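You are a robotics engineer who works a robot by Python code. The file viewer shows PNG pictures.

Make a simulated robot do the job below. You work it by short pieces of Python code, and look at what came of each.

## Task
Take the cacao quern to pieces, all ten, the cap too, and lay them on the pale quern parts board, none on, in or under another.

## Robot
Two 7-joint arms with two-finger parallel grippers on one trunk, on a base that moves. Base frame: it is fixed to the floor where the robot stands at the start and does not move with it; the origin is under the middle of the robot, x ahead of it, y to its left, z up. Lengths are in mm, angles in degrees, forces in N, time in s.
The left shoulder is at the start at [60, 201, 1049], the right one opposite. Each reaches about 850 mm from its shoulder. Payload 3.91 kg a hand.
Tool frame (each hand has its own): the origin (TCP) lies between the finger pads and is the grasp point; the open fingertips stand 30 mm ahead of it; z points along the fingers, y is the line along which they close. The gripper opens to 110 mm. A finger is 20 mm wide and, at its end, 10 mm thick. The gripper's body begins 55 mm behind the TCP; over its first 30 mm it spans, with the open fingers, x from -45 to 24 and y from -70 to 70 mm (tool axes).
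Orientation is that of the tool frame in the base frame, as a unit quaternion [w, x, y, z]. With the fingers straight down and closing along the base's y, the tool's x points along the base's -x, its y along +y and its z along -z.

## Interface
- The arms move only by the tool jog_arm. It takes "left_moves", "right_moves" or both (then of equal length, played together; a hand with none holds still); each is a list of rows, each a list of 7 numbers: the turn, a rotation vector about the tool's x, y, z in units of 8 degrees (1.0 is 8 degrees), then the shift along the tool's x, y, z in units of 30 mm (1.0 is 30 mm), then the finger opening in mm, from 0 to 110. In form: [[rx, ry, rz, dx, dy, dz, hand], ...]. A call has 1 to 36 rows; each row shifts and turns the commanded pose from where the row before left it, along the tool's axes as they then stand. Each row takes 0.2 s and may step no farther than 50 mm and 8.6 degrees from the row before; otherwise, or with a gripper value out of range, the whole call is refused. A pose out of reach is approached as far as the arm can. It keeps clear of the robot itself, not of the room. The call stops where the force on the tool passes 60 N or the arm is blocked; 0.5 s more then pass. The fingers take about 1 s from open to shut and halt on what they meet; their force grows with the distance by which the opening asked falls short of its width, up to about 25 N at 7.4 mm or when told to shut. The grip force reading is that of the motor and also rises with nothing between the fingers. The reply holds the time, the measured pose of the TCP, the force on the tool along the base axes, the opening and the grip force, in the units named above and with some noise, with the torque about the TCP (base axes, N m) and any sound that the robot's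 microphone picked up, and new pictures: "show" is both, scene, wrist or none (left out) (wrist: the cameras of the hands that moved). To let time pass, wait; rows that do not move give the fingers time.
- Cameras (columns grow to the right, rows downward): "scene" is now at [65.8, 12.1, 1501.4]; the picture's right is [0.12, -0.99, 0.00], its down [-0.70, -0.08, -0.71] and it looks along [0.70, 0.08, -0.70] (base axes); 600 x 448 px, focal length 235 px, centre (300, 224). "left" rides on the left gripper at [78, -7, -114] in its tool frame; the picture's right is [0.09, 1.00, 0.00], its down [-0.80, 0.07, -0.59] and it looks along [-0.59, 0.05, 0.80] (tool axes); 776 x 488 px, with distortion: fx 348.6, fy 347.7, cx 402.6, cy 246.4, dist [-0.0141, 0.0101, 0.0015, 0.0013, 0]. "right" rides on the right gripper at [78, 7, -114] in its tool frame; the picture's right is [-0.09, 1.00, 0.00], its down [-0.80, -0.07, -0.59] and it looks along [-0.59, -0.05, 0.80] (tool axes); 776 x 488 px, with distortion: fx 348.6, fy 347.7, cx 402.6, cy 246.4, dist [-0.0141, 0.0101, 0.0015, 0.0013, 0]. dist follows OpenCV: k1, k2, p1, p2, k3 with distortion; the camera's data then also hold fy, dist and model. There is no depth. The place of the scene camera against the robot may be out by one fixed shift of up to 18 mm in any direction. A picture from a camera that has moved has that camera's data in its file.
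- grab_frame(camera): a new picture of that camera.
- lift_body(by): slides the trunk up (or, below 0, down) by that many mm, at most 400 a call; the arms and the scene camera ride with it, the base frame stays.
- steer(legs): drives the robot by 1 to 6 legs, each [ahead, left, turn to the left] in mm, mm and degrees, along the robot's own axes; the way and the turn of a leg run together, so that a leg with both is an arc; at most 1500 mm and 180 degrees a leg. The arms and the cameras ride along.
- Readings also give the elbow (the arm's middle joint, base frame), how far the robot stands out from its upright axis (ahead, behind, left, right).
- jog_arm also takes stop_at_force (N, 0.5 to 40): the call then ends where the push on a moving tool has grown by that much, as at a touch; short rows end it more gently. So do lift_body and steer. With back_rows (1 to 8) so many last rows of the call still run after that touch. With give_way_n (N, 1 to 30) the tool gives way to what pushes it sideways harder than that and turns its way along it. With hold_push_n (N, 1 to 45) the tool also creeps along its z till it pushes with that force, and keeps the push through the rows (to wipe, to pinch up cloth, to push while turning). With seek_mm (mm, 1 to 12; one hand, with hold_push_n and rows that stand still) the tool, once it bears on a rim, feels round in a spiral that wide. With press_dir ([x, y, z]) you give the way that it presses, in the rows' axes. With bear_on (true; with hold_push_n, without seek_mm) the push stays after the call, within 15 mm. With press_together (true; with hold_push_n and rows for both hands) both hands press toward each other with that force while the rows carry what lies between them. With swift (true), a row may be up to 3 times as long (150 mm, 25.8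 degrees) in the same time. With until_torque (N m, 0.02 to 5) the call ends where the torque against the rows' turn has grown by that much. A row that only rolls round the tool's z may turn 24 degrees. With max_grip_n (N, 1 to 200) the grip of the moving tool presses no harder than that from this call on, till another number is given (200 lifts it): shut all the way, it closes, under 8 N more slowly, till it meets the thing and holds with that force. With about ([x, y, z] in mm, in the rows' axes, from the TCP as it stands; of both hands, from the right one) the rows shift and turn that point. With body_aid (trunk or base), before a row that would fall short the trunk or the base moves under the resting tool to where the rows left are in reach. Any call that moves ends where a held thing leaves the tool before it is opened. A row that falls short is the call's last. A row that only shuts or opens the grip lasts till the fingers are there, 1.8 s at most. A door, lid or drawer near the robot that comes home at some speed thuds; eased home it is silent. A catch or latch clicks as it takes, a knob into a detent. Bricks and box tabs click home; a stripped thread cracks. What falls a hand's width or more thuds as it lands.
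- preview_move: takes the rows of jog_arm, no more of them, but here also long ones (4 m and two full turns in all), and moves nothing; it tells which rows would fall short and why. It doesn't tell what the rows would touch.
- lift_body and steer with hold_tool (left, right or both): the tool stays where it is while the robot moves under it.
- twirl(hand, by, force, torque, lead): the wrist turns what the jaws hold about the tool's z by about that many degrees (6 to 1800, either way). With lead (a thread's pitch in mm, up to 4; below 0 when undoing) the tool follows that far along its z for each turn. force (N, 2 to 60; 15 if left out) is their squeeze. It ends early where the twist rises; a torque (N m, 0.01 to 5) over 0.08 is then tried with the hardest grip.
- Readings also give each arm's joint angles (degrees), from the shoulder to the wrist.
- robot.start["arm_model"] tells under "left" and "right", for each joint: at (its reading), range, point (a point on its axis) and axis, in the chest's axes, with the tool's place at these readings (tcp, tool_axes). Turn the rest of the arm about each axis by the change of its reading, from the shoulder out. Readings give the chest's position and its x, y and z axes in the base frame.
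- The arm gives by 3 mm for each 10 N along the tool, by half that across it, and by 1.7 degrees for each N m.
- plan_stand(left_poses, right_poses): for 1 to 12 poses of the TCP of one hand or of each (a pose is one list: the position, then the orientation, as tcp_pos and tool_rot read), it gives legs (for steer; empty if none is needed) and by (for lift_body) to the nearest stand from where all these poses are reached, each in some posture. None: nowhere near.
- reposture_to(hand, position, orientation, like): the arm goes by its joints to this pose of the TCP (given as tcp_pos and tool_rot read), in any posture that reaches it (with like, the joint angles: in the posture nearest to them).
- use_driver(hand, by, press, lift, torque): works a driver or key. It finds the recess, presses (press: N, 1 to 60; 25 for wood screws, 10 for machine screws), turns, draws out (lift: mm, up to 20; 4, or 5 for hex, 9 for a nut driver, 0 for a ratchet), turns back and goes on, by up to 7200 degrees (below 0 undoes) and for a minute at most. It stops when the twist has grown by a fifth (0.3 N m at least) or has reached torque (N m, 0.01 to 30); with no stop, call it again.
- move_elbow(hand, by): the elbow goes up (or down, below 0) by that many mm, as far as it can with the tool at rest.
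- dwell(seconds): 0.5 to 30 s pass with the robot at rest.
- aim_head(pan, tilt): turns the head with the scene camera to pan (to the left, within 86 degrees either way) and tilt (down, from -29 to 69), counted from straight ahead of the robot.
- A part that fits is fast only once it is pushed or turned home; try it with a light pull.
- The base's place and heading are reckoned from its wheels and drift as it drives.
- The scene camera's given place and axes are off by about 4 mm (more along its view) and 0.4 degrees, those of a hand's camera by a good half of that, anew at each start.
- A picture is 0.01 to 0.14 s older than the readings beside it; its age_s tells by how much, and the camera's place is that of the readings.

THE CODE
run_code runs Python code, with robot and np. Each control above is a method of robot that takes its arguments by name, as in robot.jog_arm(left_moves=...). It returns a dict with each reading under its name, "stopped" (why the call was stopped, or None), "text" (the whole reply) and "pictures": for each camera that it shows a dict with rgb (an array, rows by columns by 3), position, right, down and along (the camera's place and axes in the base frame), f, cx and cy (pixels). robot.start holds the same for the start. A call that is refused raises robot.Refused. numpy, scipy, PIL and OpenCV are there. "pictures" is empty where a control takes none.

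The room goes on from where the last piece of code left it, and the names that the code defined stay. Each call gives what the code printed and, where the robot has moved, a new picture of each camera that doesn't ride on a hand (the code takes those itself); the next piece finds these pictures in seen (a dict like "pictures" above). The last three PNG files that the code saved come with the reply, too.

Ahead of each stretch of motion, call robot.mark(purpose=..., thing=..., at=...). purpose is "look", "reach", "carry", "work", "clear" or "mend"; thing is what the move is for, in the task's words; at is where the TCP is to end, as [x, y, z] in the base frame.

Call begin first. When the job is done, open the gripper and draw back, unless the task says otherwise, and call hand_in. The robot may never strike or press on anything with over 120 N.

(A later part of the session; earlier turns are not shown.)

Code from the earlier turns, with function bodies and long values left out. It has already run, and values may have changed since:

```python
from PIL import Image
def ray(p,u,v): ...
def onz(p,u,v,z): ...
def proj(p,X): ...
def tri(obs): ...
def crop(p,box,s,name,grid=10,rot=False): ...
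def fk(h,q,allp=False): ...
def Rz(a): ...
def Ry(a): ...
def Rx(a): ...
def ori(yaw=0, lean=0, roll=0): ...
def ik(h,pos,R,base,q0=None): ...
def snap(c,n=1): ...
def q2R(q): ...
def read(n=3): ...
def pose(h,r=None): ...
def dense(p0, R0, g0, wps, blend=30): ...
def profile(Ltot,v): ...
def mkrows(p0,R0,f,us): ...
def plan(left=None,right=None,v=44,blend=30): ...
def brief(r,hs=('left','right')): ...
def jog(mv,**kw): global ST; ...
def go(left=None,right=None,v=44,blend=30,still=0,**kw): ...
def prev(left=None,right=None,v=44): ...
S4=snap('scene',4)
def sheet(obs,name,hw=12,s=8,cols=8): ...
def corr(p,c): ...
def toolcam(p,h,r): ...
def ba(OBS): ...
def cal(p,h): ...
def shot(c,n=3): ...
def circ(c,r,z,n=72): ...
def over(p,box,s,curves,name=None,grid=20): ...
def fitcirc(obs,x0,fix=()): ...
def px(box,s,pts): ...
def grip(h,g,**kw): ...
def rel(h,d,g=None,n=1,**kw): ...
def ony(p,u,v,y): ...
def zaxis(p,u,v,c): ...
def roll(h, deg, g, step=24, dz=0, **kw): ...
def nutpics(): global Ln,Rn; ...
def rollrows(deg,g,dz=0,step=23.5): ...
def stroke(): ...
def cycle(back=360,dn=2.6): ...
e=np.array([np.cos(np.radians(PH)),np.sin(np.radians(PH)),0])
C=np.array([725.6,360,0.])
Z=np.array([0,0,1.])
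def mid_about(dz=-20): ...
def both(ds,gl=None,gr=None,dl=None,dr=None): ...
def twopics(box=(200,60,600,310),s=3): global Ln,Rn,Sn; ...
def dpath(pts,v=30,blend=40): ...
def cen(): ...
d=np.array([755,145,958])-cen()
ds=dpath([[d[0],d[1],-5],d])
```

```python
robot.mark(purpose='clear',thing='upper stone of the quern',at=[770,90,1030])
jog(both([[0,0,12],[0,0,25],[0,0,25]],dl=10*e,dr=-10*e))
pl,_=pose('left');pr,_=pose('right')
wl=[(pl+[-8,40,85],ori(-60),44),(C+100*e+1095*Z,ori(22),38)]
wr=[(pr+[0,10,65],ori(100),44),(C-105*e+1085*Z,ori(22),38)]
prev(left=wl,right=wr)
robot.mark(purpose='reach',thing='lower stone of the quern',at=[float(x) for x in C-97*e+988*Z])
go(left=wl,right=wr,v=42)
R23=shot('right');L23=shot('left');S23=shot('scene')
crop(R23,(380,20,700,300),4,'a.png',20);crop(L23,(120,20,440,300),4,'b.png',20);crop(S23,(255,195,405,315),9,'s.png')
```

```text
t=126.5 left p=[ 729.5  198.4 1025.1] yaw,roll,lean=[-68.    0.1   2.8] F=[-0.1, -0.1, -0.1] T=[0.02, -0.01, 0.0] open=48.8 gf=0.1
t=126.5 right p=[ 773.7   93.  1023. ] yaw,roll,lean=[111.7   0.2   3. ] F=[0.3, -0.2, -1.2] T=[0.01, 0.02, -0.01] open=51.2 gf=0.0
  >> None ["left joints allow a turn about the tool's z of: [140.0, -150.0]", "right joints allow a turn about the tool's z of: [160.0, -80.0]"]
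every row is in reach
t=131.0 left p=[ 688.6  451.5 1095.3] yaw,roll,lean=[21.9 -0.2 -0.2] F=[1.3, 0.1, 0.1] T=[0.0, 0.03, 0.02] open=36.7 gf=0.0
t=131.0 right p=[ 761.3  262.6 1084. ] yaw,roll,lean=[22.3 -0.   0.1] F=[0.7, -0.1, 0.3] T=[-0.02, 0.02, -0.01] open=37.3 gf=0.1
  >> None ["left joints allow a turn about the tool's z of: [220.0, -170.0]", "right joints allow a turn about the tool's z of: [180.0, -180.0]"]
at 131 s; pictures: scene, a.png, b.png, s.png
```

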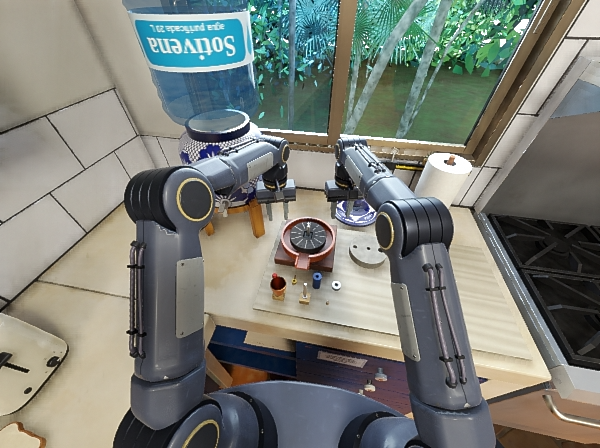

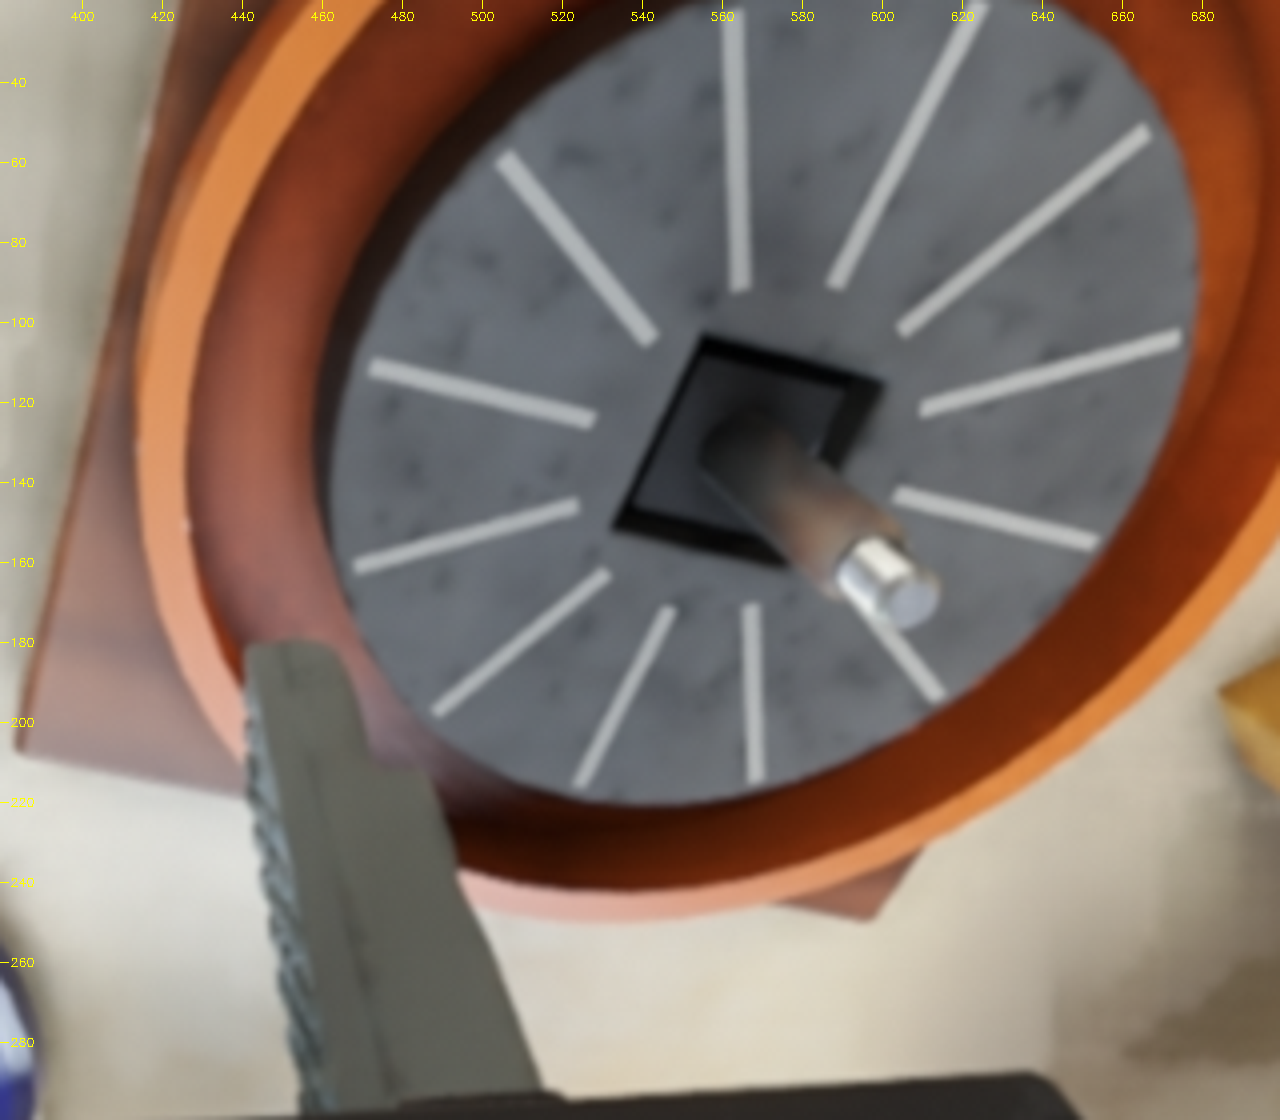

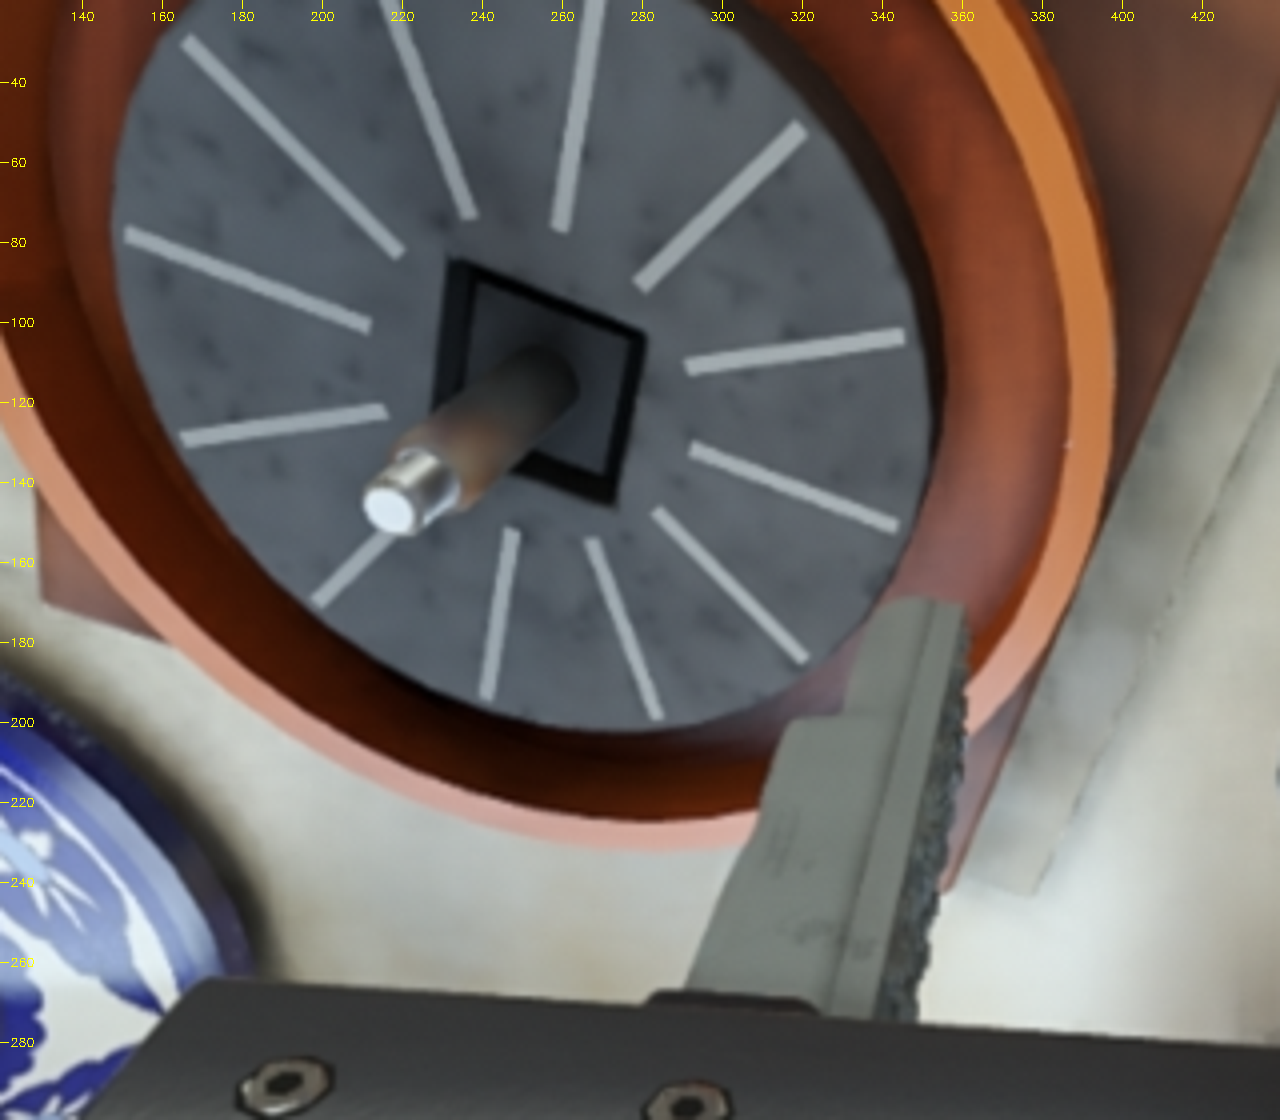

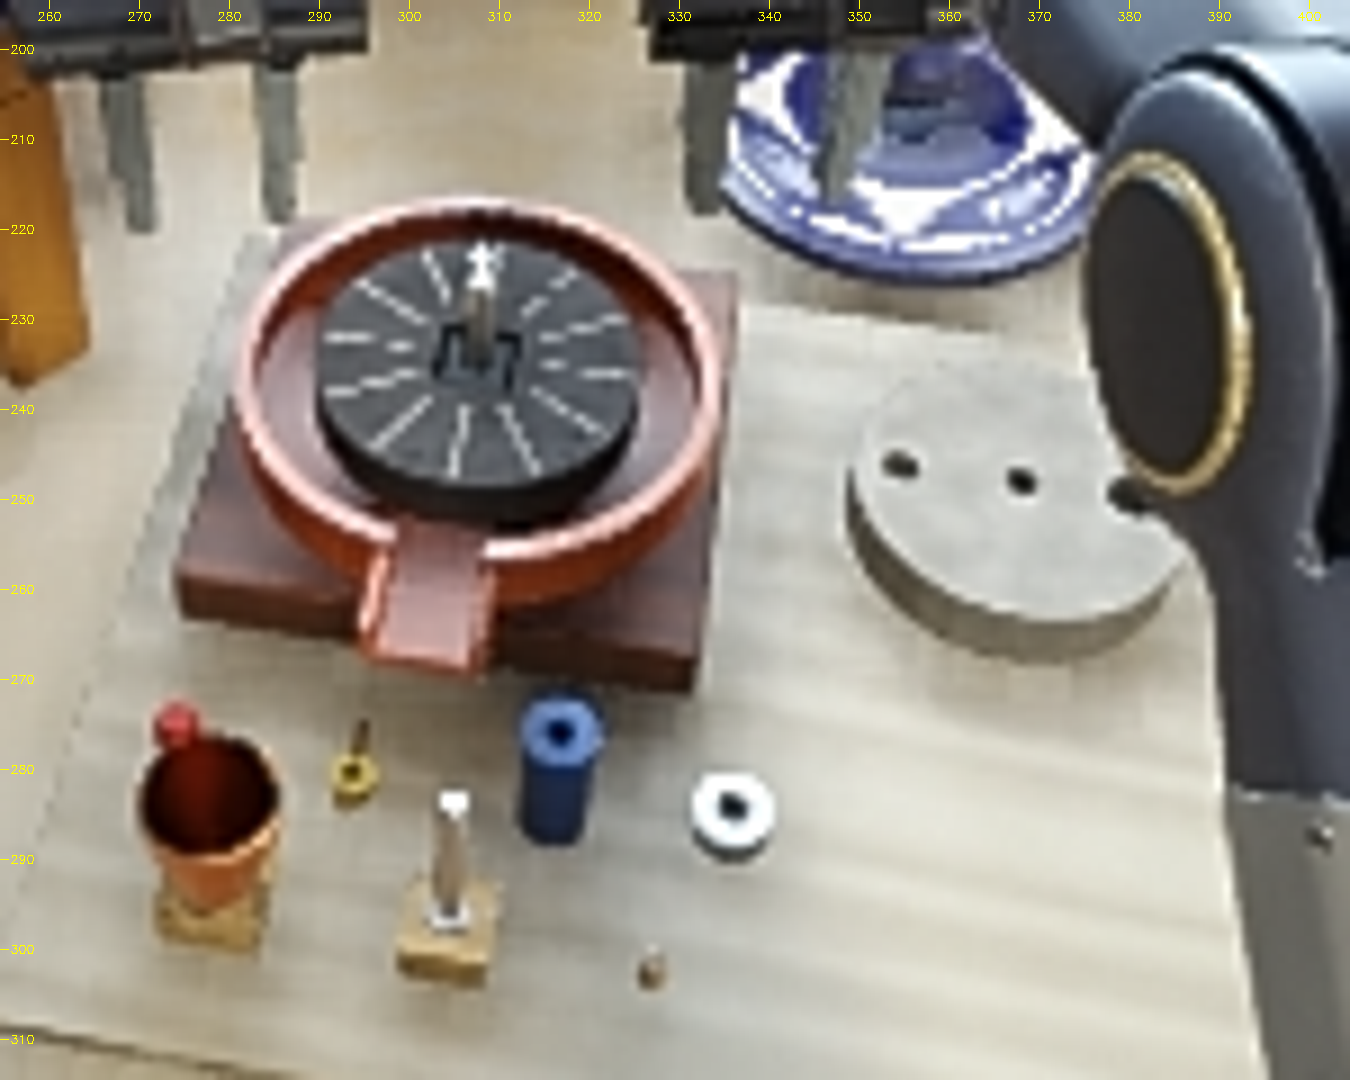

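```python
ba_=(380,20);bb_=(120,20)
print('R pan out',fitcirc([(R23,px(ba_,4,[(137,420),(175,190),(190,660),(620,921),(900,858)]))],[725,360,94.3,975],fix=(2,3)))
print('L pan out',fitcirc([(L23,px(bb_,4,[(1114,390),(1075,180),(1070,600),(660,851),(300,738)]))],[725,360,94.3,975],fix=(2,3)))
sq=[tri([(R23,)+px(ba_,4,[a])[0],(L23,)+px(bb_,4,[b])[0]]) for a,b in [((703,332),(447,257)),((886,382),(648,335))]];print(sq,onz(R23,*px(ba_,4,[(611,527)])[0],978))
print('spindle top',tri([(R23,)+px(ba_,4,[(910,603)])[0],(L23,)+px(bb_,4,[(390,510)])[0]]))
print('runner',onz(S23,368,248,942))
S4c=cal(S4,'scene')
ub=np.array([np.cos(np.radians(4.4)),np.sin(np.radians(4.4)),0]);vb=np.array([-ub[1],ub[0],0])
print([onz(S4c,u,v,912).round() for u,v in [(252,308.5),(532,358.5),(281.5,220.5)]])
crop(S4c,(400,200,560,380),6,'a.png',20)
```

```text
R pan out (array([726.1, 358.4,  94.3, 975. ]), array([ 0.2,  2.3, -1.7,  0.5,  1.3]))
L pan out (array([727.7, 361. ,  94.3, 975. ]), array([ 0.1, -0.6,  0.2,  0. , -0.4]))
[(array([713.4, 343.4, 977.7]), [0.7, 0.7]), (array([711.3, 374.4, 976.6]), [0.5, 0.5])] [743.58991659 345.2216658  978.        ]
spindle top (array([ 727.7,  360.1, 1032.1]), [0.4, 0.4])
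runner [749.36608338 148.61078178 942.        ]
[array([450., 461., 912.]), array([ 517., -285.,  912.]), array([829., 496., 912.])]
at 131 s; pictures: a.png
```

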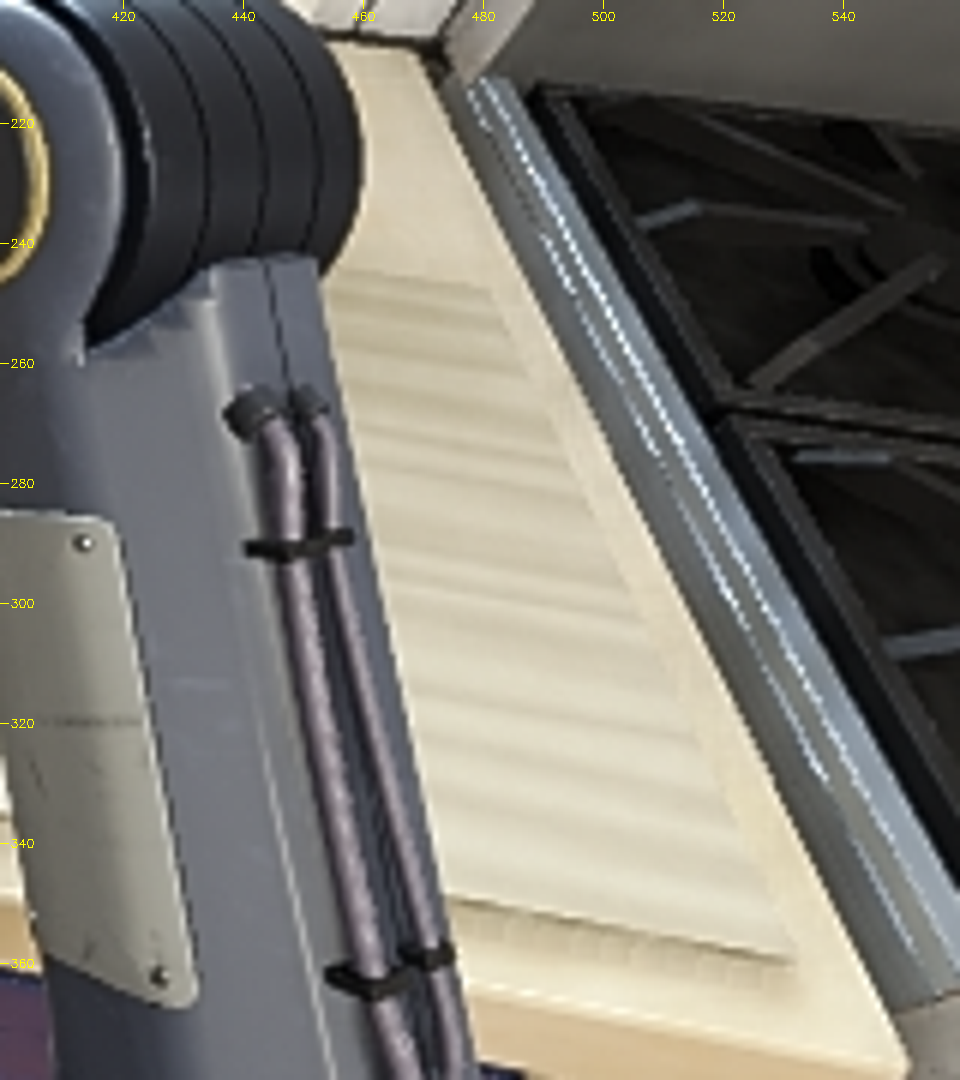

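```python
print(onz(S4c,481,247.5,912))
C=np.array([726.7,359.8,0]);RL=ori(22);RR=ori(22)
wl=[(C+90.6*e+1035*Z,RL,20),(C+90.6*e+1014*Z,RL,20)]
wr=[(C-90.6*e+1035*Z,RR,20),(C-90.6*e+1014*Z,RR,20)]
DP=np.array([645,-8,0.])
prev(left=wl+[(C+90.6*e+1092*Z,RL),(DP+90.6*e+1050*Z,RL),(DP+90.6*e+955*Z,RL)],right=wr+[(C-90.6*e+1092*Z,RR),(DP-90.6*e+1050*Z,RR),(DP-90.6*e+955*Z,RR)])
robot.mark(purpose='reach',thing='pan of the quern',at=[float(x) for x in C-90.6*e+987*Z])
go(left=wl,right=wr,v=28)
twopics((300,100,500,280),4)
```

```text
[ 887.63539779 -254.93581961  912.        ]
every row is in reach
t=132.4 left p=[ 695.   444.6 1012.2] yaw,roll,lean=[21.9  0.1  0. ] F=[-0.6, 0.3, 0.8] T=[0.01, 0.01, -0.03] open=19.9 gf=0.2
t=132.4 right p=[ 762.5  274.6 1013.6] yaw,roll,lean=[21.8 -0.1 -0.1] F=[-0.5, -0.6, 0.2] T=[-0.03, 0.03, 0.01] open=21.4 gf=0.1
  >> None ["left joints allow a turn about the tool's z of: [220.0, -180.0]", "right joints allow a turn about the tool's z of: [180.0, -190.0]"]
at 132 s; pictures: scene, a.png
```

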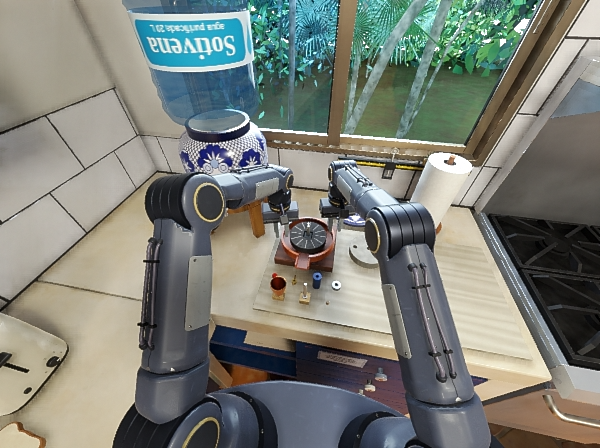

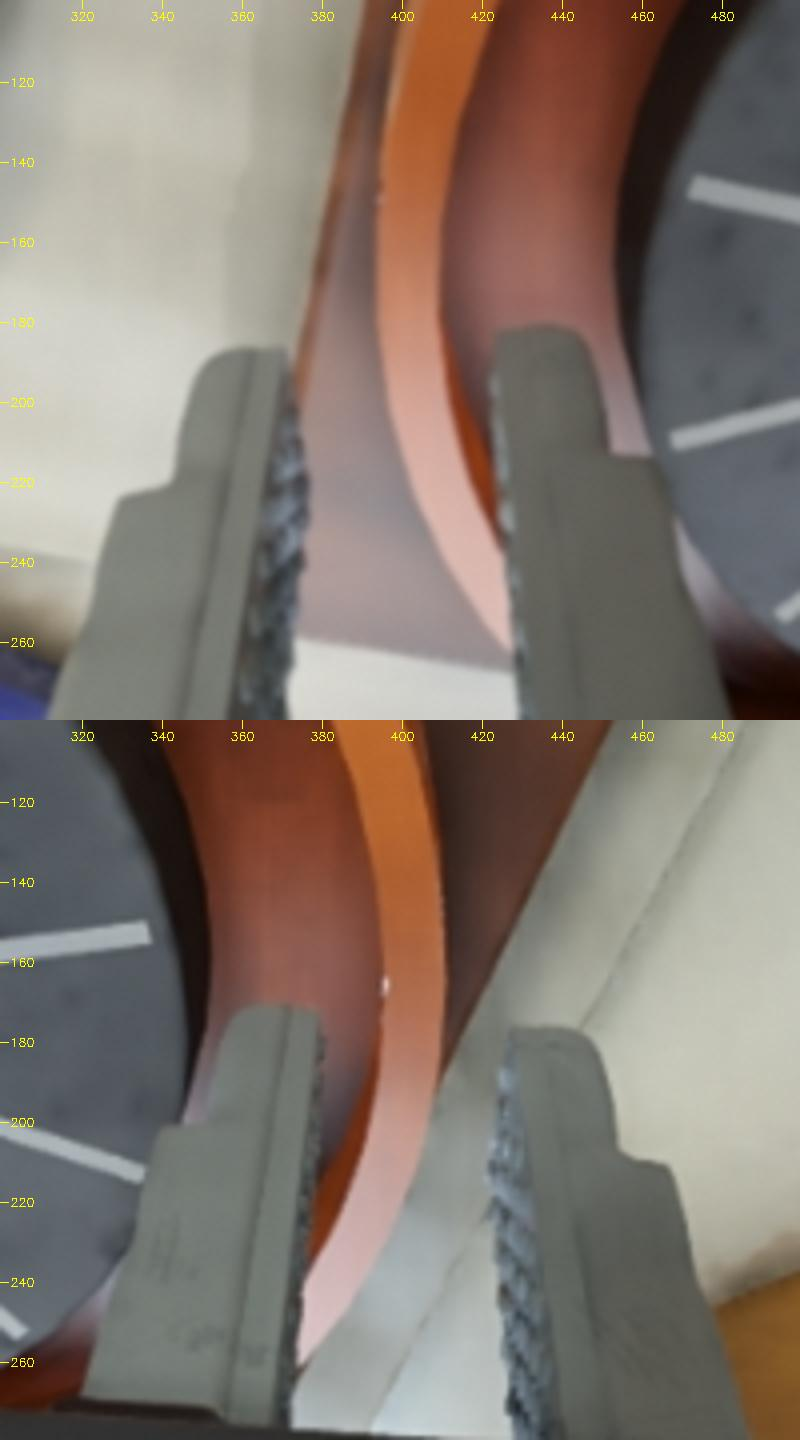

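```python
go(left=[(C+90.6*e+987*Z,RL,20)],right=[(C-90.6*e+987*Z,RR,20)],v=12)
r=jog({'left_moves':[[0]*7],'right_moves':[[0]*7]},max_grip_n=200)
robot.mark(purpose='carry',thing='pan of the quern with the lower stone',at=[float(x) for x in DP-90.6*e+955*Z])
r=jog(both([[0,0,3],[0,0,5],[0,0,5],[0,0,4]]),stop_at_force=25)
twopics((200,40,600,310),2);crop(Sn,(265,195,355,285),10,'s.png')
```

```text
t=133.5 left p=[692.7 443.  986.1] yaw,roll,lean=[22.4  0.1  0. ] F=[0.8, -0.5, 0.2] T=[0.01, 0.0, -0.01] open=19.9 gf=0.1
t=133.5 right p=[762.  275.9 986.4] yaw,roll,lean=[21.8 -0.1 -0.1] F=[0.0, -0.6, 0.0] T=[0.01, -0.04, 0.02] open=21.4 gf=0.1
  >> None ["left joints allow a turn about the tool's z of: [220.0, -180.0]", "right joints allow a turn about the tool's z of: [190.0, -190.0]"]
t=134.3 left p=[693.5 444.1 985.6] yaw,roll,lean=[23.1  0.1  0. ] F=[2.6, 2.3, 0.4] T=[-0.01, 0.04, 0.39] open=6.5 gf=24.7
t=134.3 right p=[762.  275.9 986.8] yaw,roll,lean=[23.  -0.1 -0.2] F=[-2.3, -2.6, 1.1] T=[0.01, 0.01, 0.43] open=6.6 gf=24.5
  >> None ['left_mean force: [0.15, 1.19, 0.35]', 'right_mean force: [-0.47, -1.07, 0.09]', "left joints allow a turn about the tool's z of: [220.0, -180.0]", "right joints allow a turn about the tool's z of: [190.0, -190.0]"]
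t=135.5 left p=[693.8 445.4 999.4] yaw,roll,lean=[23.3  0.2  0. ] F=[4.8, 2.7, -7.4] T=[0.25, -0.21, 0.41] open=6.4 gf=24.3
t=135.5 right p=[ 759.5  276.1 1000.5] yaw,roll,lean=[23.2 -0.1 -0.2] F=[-3.1, -3.2, -6.8] T=[-0.05, 0.15, 0.47] open=6.3 gf=25.1
  >> None ["left joints allow a turn about the tool's z of: [220.0, -180.0]", "right joints allow a turn about the tool's z of: [180.0, -190.0]"]
at 136 s; pictures: scene, a.png, s.png
```

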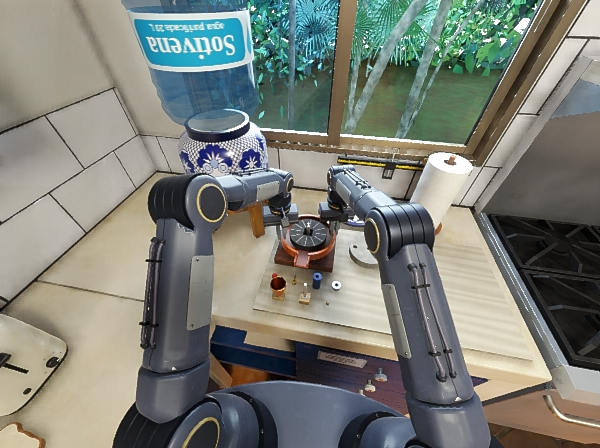

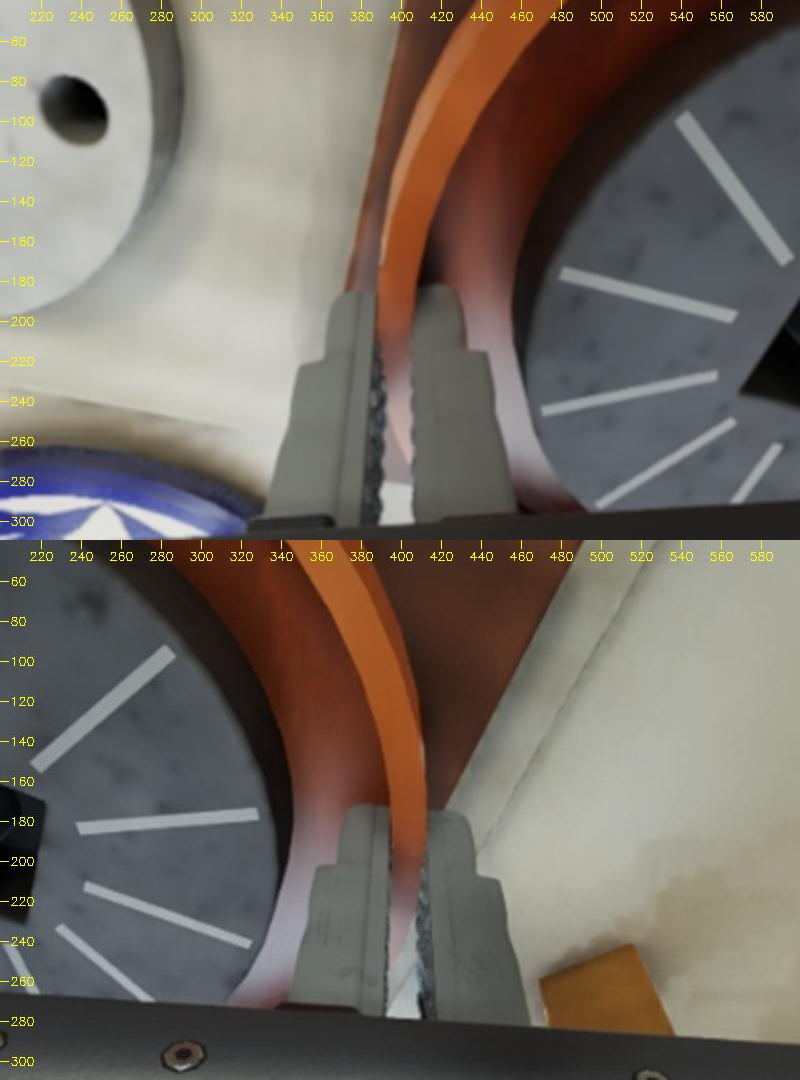

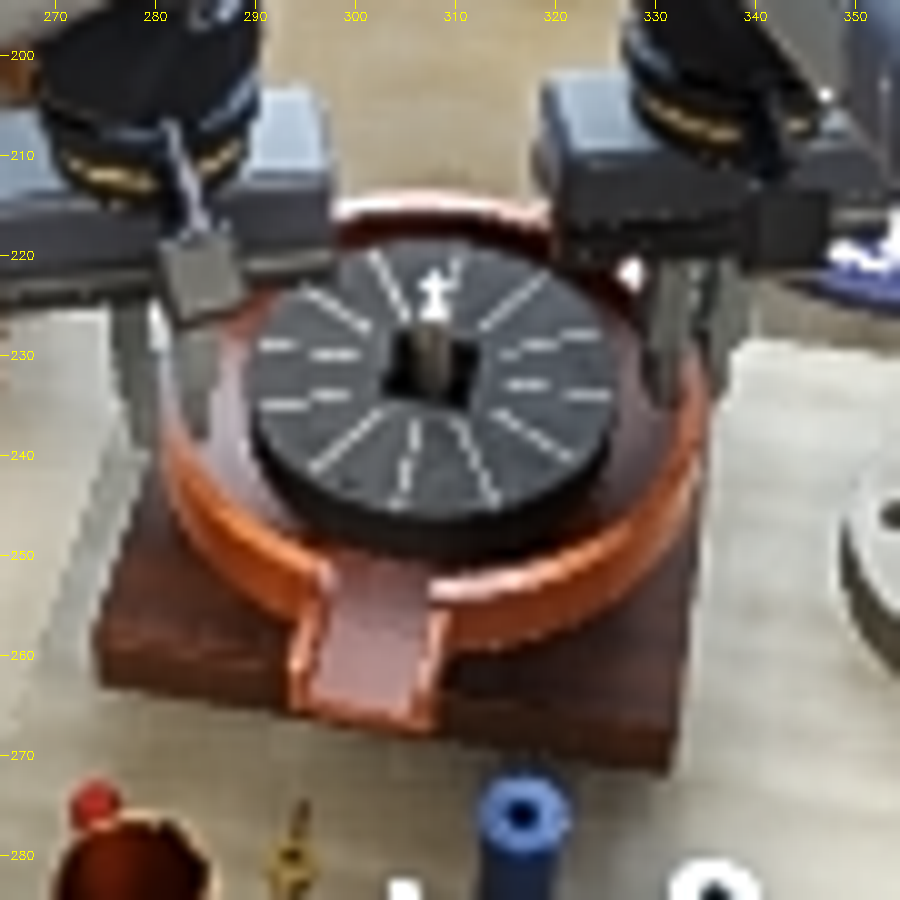

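```python
Rprev,Lprev=Rn,Ln
r=jog(both([[0,0,4],[0,0,7],[0,0,9],[0,0,12],[0,0,15],[0,0,16],[0,0,14],[0,0,10],[0,0,5]]))
twopics((200,40,600,310),2);crop(Sn,(265,185,355,275),10,'s.png')
```

```text
t=137.6 left p=[ 692.6  444.8 1092.4] yaw,roll,lean=[23.3  0.3  0.1] F=[4.3, 3.3, -8.2] T=[0.12, -0.02, 0.47] open=6.4 gf=24.5
t=137.6 right p=[ 759.   274.9 1092.2] yaw,roll,lean=[23.1  0.1 -0.4] F=[-4.2, -3.8, -5.7] T=[0.03, 0.0, 0.5] open=6.3 gf=25.5
  >> None ["left joints allow a turn about the tool's z of: [220.0, -170.0]", "right joints allow a turn about the tool's z of: [180.0, -180.0]"]
at 138 s; pictures: scene, a.png, s.png
```

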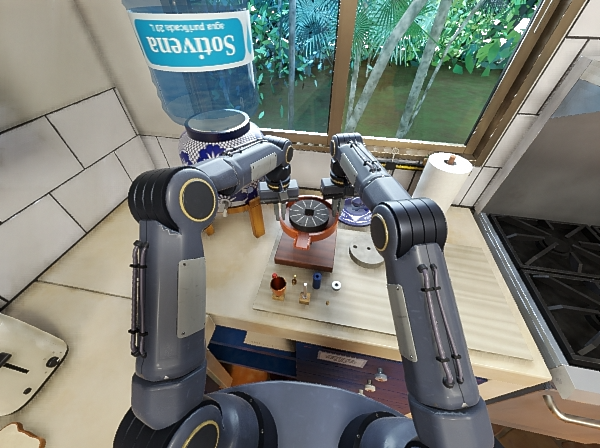

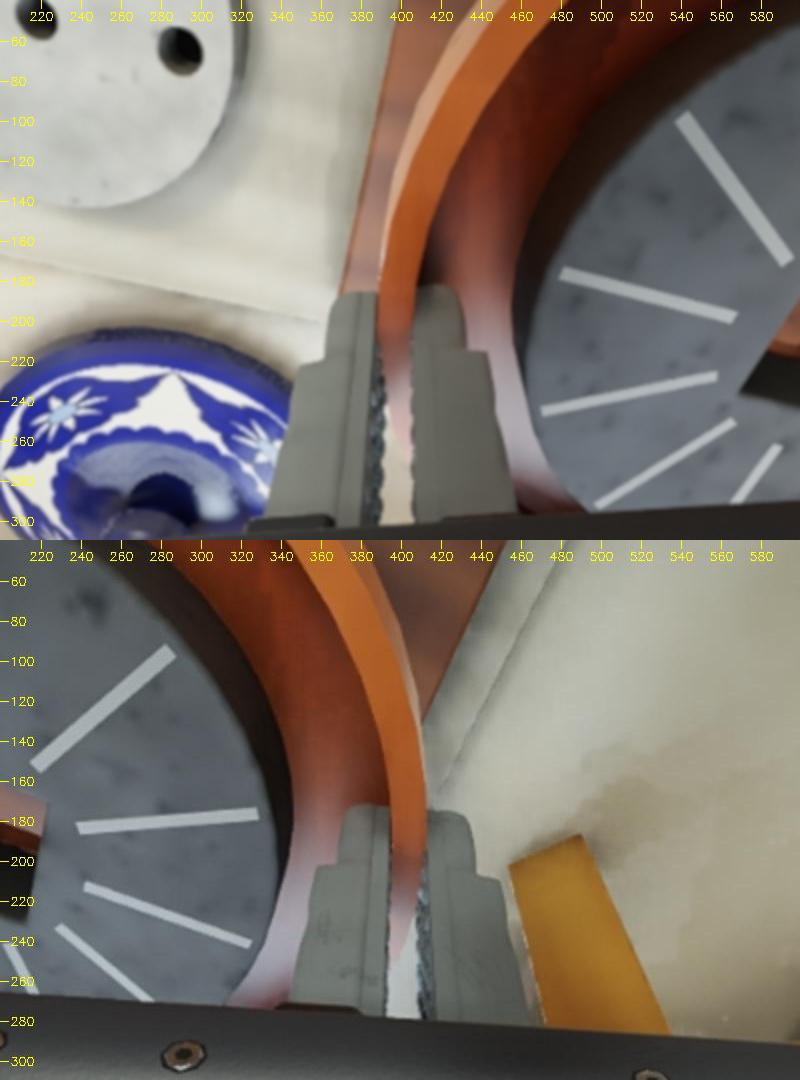

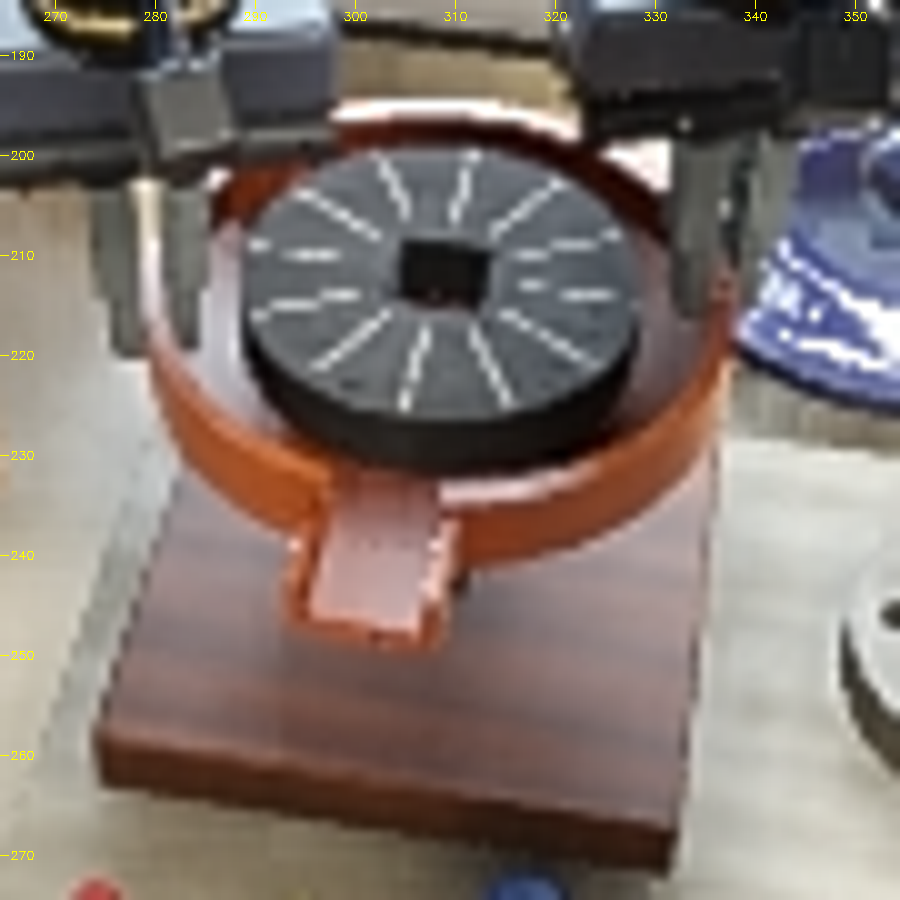

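```python
def spath(pts,v=18,blend=40,na=4):
    f,Lt=dense(np.zeros(3),np.eye(3),0,[(p,None) for p in pts],blend)
    n=2
    while True:
        w=np.array([min(1,(i+1)/(na+.5),(n-i)/(na+.5)) for i in range(n)])
        if Lt/w.sum()<=v:break
        n+=1
    P=np.array([np.zeros(3)]+[f(u)[0] for u in np.cumsum(w)/w.sum()]);return np.diff(P,axis=0)
c0=cen()
ds=spath([np.array([700,240,1092])-c0,np.array([684,168,1045])-c0]);print(len(ds))
r=jog(both(ds))
twopics((200,40,600,310),2);crop(Sn,(265,185,405,295),9,'s.png')
```

```text
16
t=141.2 left p=[ 652.3  251.1 1045.7] yaw,roll,lean=[23.4  0.2  0. ] F=[3.8, 2.1, -7.0] T=[-0.05, -0.08, 0.48] open=6.4 gf=25.0
t=141.2 right p=[ 717.7   82.1 1046.6] yaw,roll,lean=[23.   0.  -0.2] F=[-4.1, -3.2, -7.0] T=[0.01, 0.0, 0.5] open=6.4 gf=24.5
  >> None ["left joints allow a turn about the tool's z of: [240.0, -160.0]", "right joints allow a turn about the tool's z of: [220.0, -180.0]"]
at 141 s; pictures: scene, a.png, s.png
```

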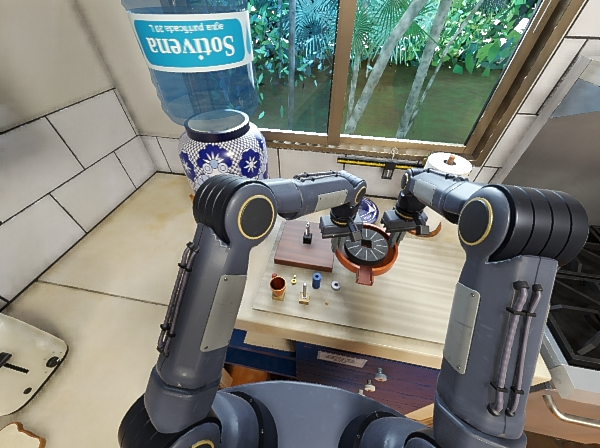

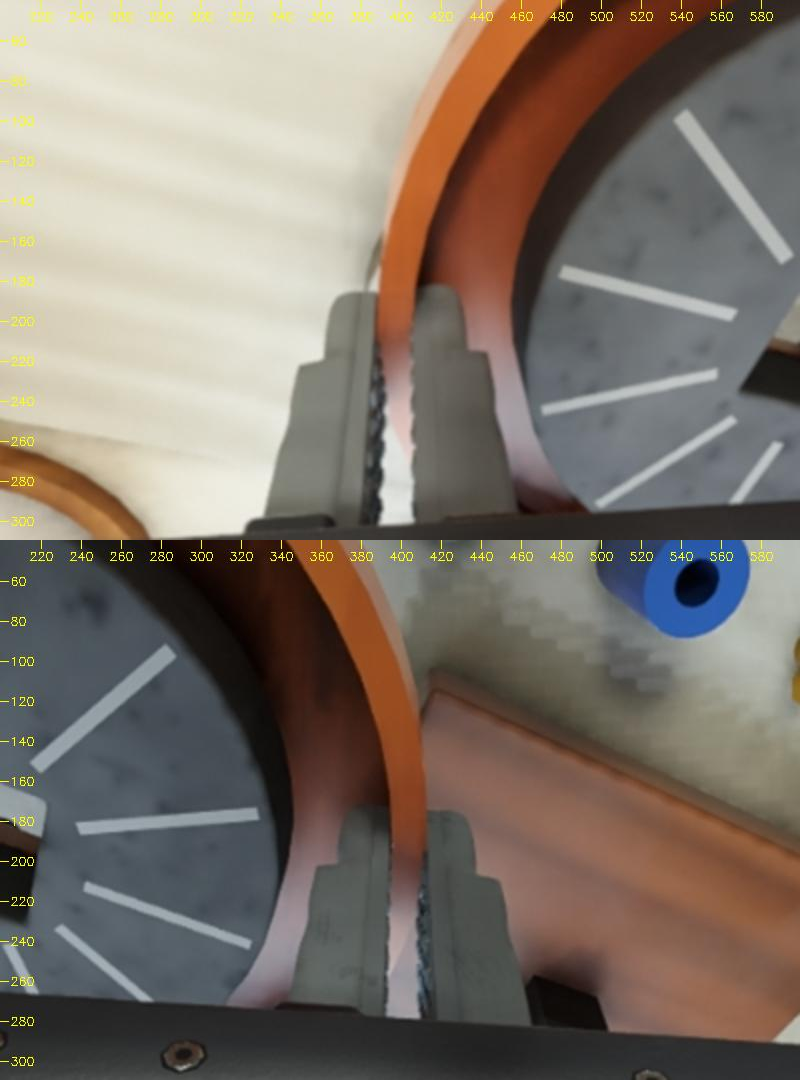

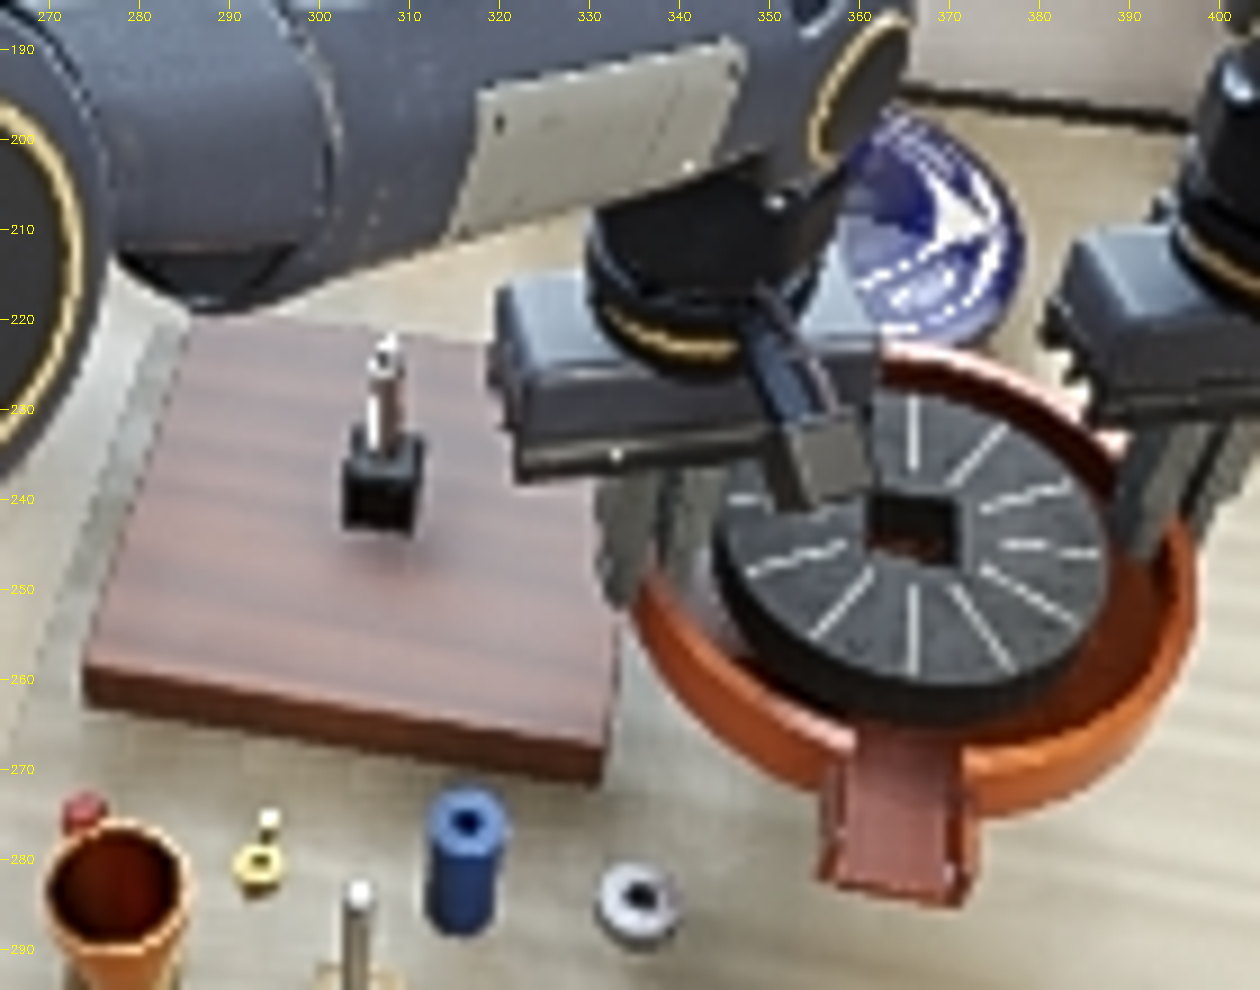

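```python
c0=cen();DP=np.array([647,-10,0.])
ds=spath([DP+1015*Z-c0,DP+963*Z-c0],blend=25);print(len(ds))
print(robot.preview_move(**both(ds))['text'])
r=jog(both(ds))
if not r['stopped']:
    r=jog(both([[0,0,-3]]*5),stop_at_force=8)
twopics((200,40,600,310),2)
```

```text
17
every row is in reach
t=145.0 left p=[616.4  75.3 961.7] yaw,roll,lean=[23.   0.4  0.1] F=[3.9, 4.3, -6.5] T=[-0.03, -0.03, 0.25] open=6.2 gf=24.9
t=145.0 right p=[680.9 -96.  962.6] yaw,roll,lean=[23.1  0.1 -0.1] F=[-2.9, -5.6, -6.6] T=[0.03, -0.07, 0.57] open=6.1 gf=25.1
  >> None ["left joints allow a turn about the tool's z of: [250.0, -120.0]", "right joints allow a turn about the tool's z of: [240.0, -160.0]"]
t=146.6 left p=[617.   75.9 955.8] yaw,roll,lean=[23.2  0.2  0.2] F=[1.0, 1.3, 0.6] T=[-0.03, -0.06, 0.14] open=6.2 gf=24.7
t=146.6 right p=[680.2 -95.3 956.1] yaw,roll,lean=[23.5 -0.2 -0.3] F=[-0.6, -2.8, 1.5] T=[-0.14, 0.25, 0.53] open=5.9 gf=24.9
  >> stopped in row 5 (left hand): the force on the tool changed by as much as was asked; the commanded pose now lies on the row's line, as far along as the tool got ["left joints allow a turn about the tool's z of: [260.0, -120.0]", "right joints allow a turn about the tool's z of: [240.0, -160.0]", "stopped in row 5 (left hand): the force on the tool changed by as much as was asked; the commanded pose now lies on the row's line, as far along as the tool got"]
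at 147 s; pictures: scene, a.png
```

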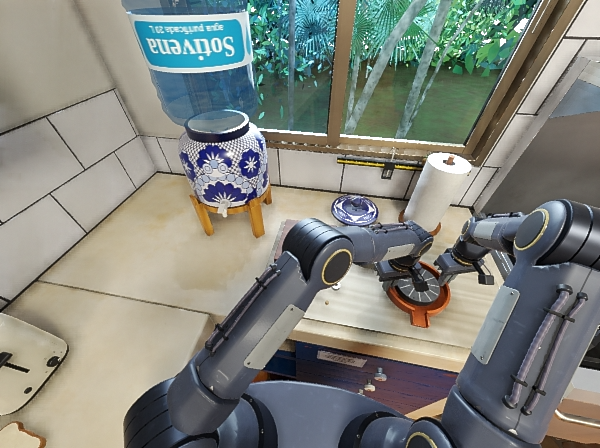

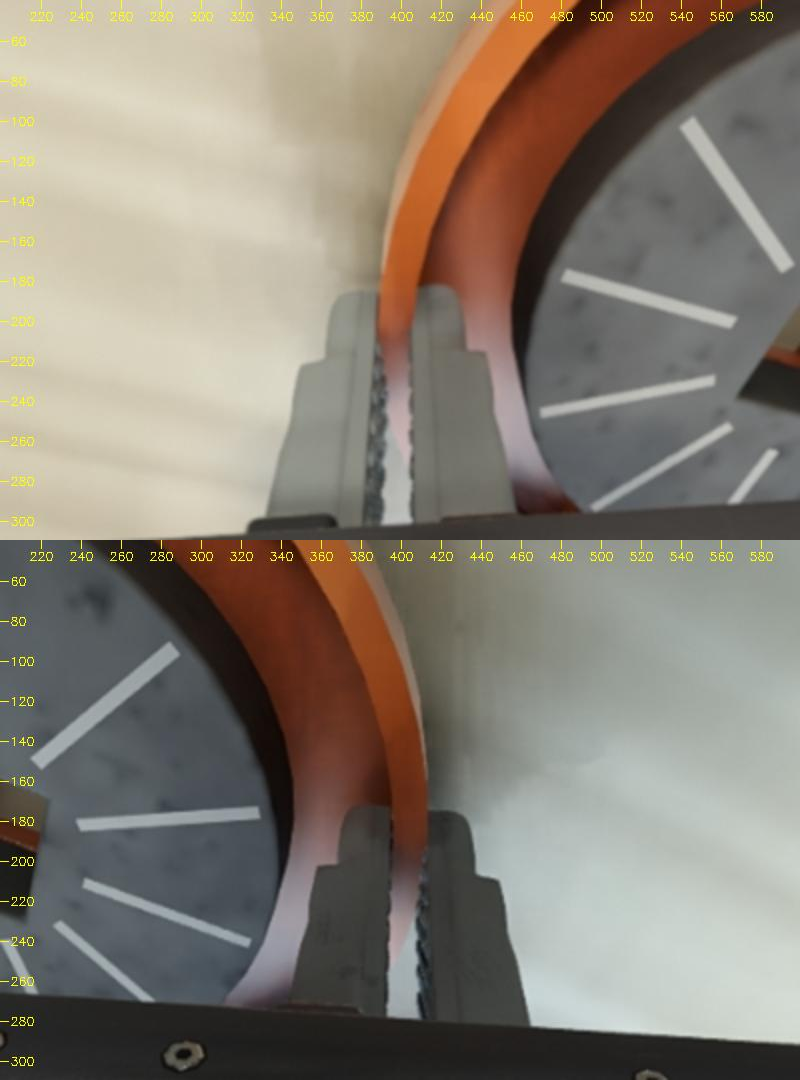

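```python
robot.mark(purpose='clear',thing='pan of the quern',at=[680,-95,1000])
jog({'left_moves':[[0]*6+[19]],'right_moves':[[0]*6+[19]]})
pl,_=pose('left');pr,_=pose('right');CS=(pl+pr)/2;CS[2]=0
wl=[(pl+[0,0,130],ori(22),19),((600,250,1110),ori(10),30),((668,356,1085),ori(4.4),40)]
wr=[(pr+[0,0,40],ori(22),19),(CS-39.7*vb+1005*Z,ori(5),60),(CS-39.7*vb+986*Z,ori(5),60)]
prev(left=wl,right=wr)
robot.mark(purpose='reach',thing='lower stone of the quern',at=[float(x) for x in CS-39.7*vb+954*Z])
go(left=wl,right=wr,v=40,blend=12)
R24=shot('right');L24=shot('left');S24=shot('scene')
crop(R24,(270,40,620,310),4,'a.png',20);crop(L24,(320,100,480,290),6,'b.png',20)
```

```text
t=148.1 left p=[617.4  76.4 953.3] yaw,roll,lean=[23.2  0.2  0. ] F=[-0.3, 0.1, 0.1] T=[0.01, 0.0, -0.02] open=19.1 gf=0.0
t=148.1 right p=[682.3 -92.1 954.8] yaw,roll,lean=[21.9  0.3  0.1] F=[-0.1, 0.8, -0.6] T=[0.03, -0.01, 0.01] open=19.0 gf=0.1
  >> None ['left_mean force: [0.16, 0.2, 0.01]', 'right_mean force: [-0.42, -0.62, 0.35]', "left joints allow a turn about the tool's z of: [260.0, -120.0]", "right joints allow a turn about the tool's z of: [240.0, -160.0]"]
every row is in reach
t=151.3 left p=[ 667.4  355.7 1084.5] yaw,roll,lean=[ 4.2 -0.1 -0. ] F=[-0.5, -1.0, -0.3] T=[0.03, 0.01, -0.01] open=40.0 gf=0.1
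t=151.3 right p=[652.2 -48.6 987.1] yaw,roll,lean=[ 5.  -0.2 -0. ] F=[0.6, -0.3, -0.5] T=[0.01, 0.01, 0.03] open=60.1 gf=0.0
  >> None ["left joints allow a turn about the tool's z of: [210.0, -190.0]", "right joints allow a turn about the tool's z of: [230.0, -180.0]"]
at 151 s; pictures: scene, a.png, b.png
```

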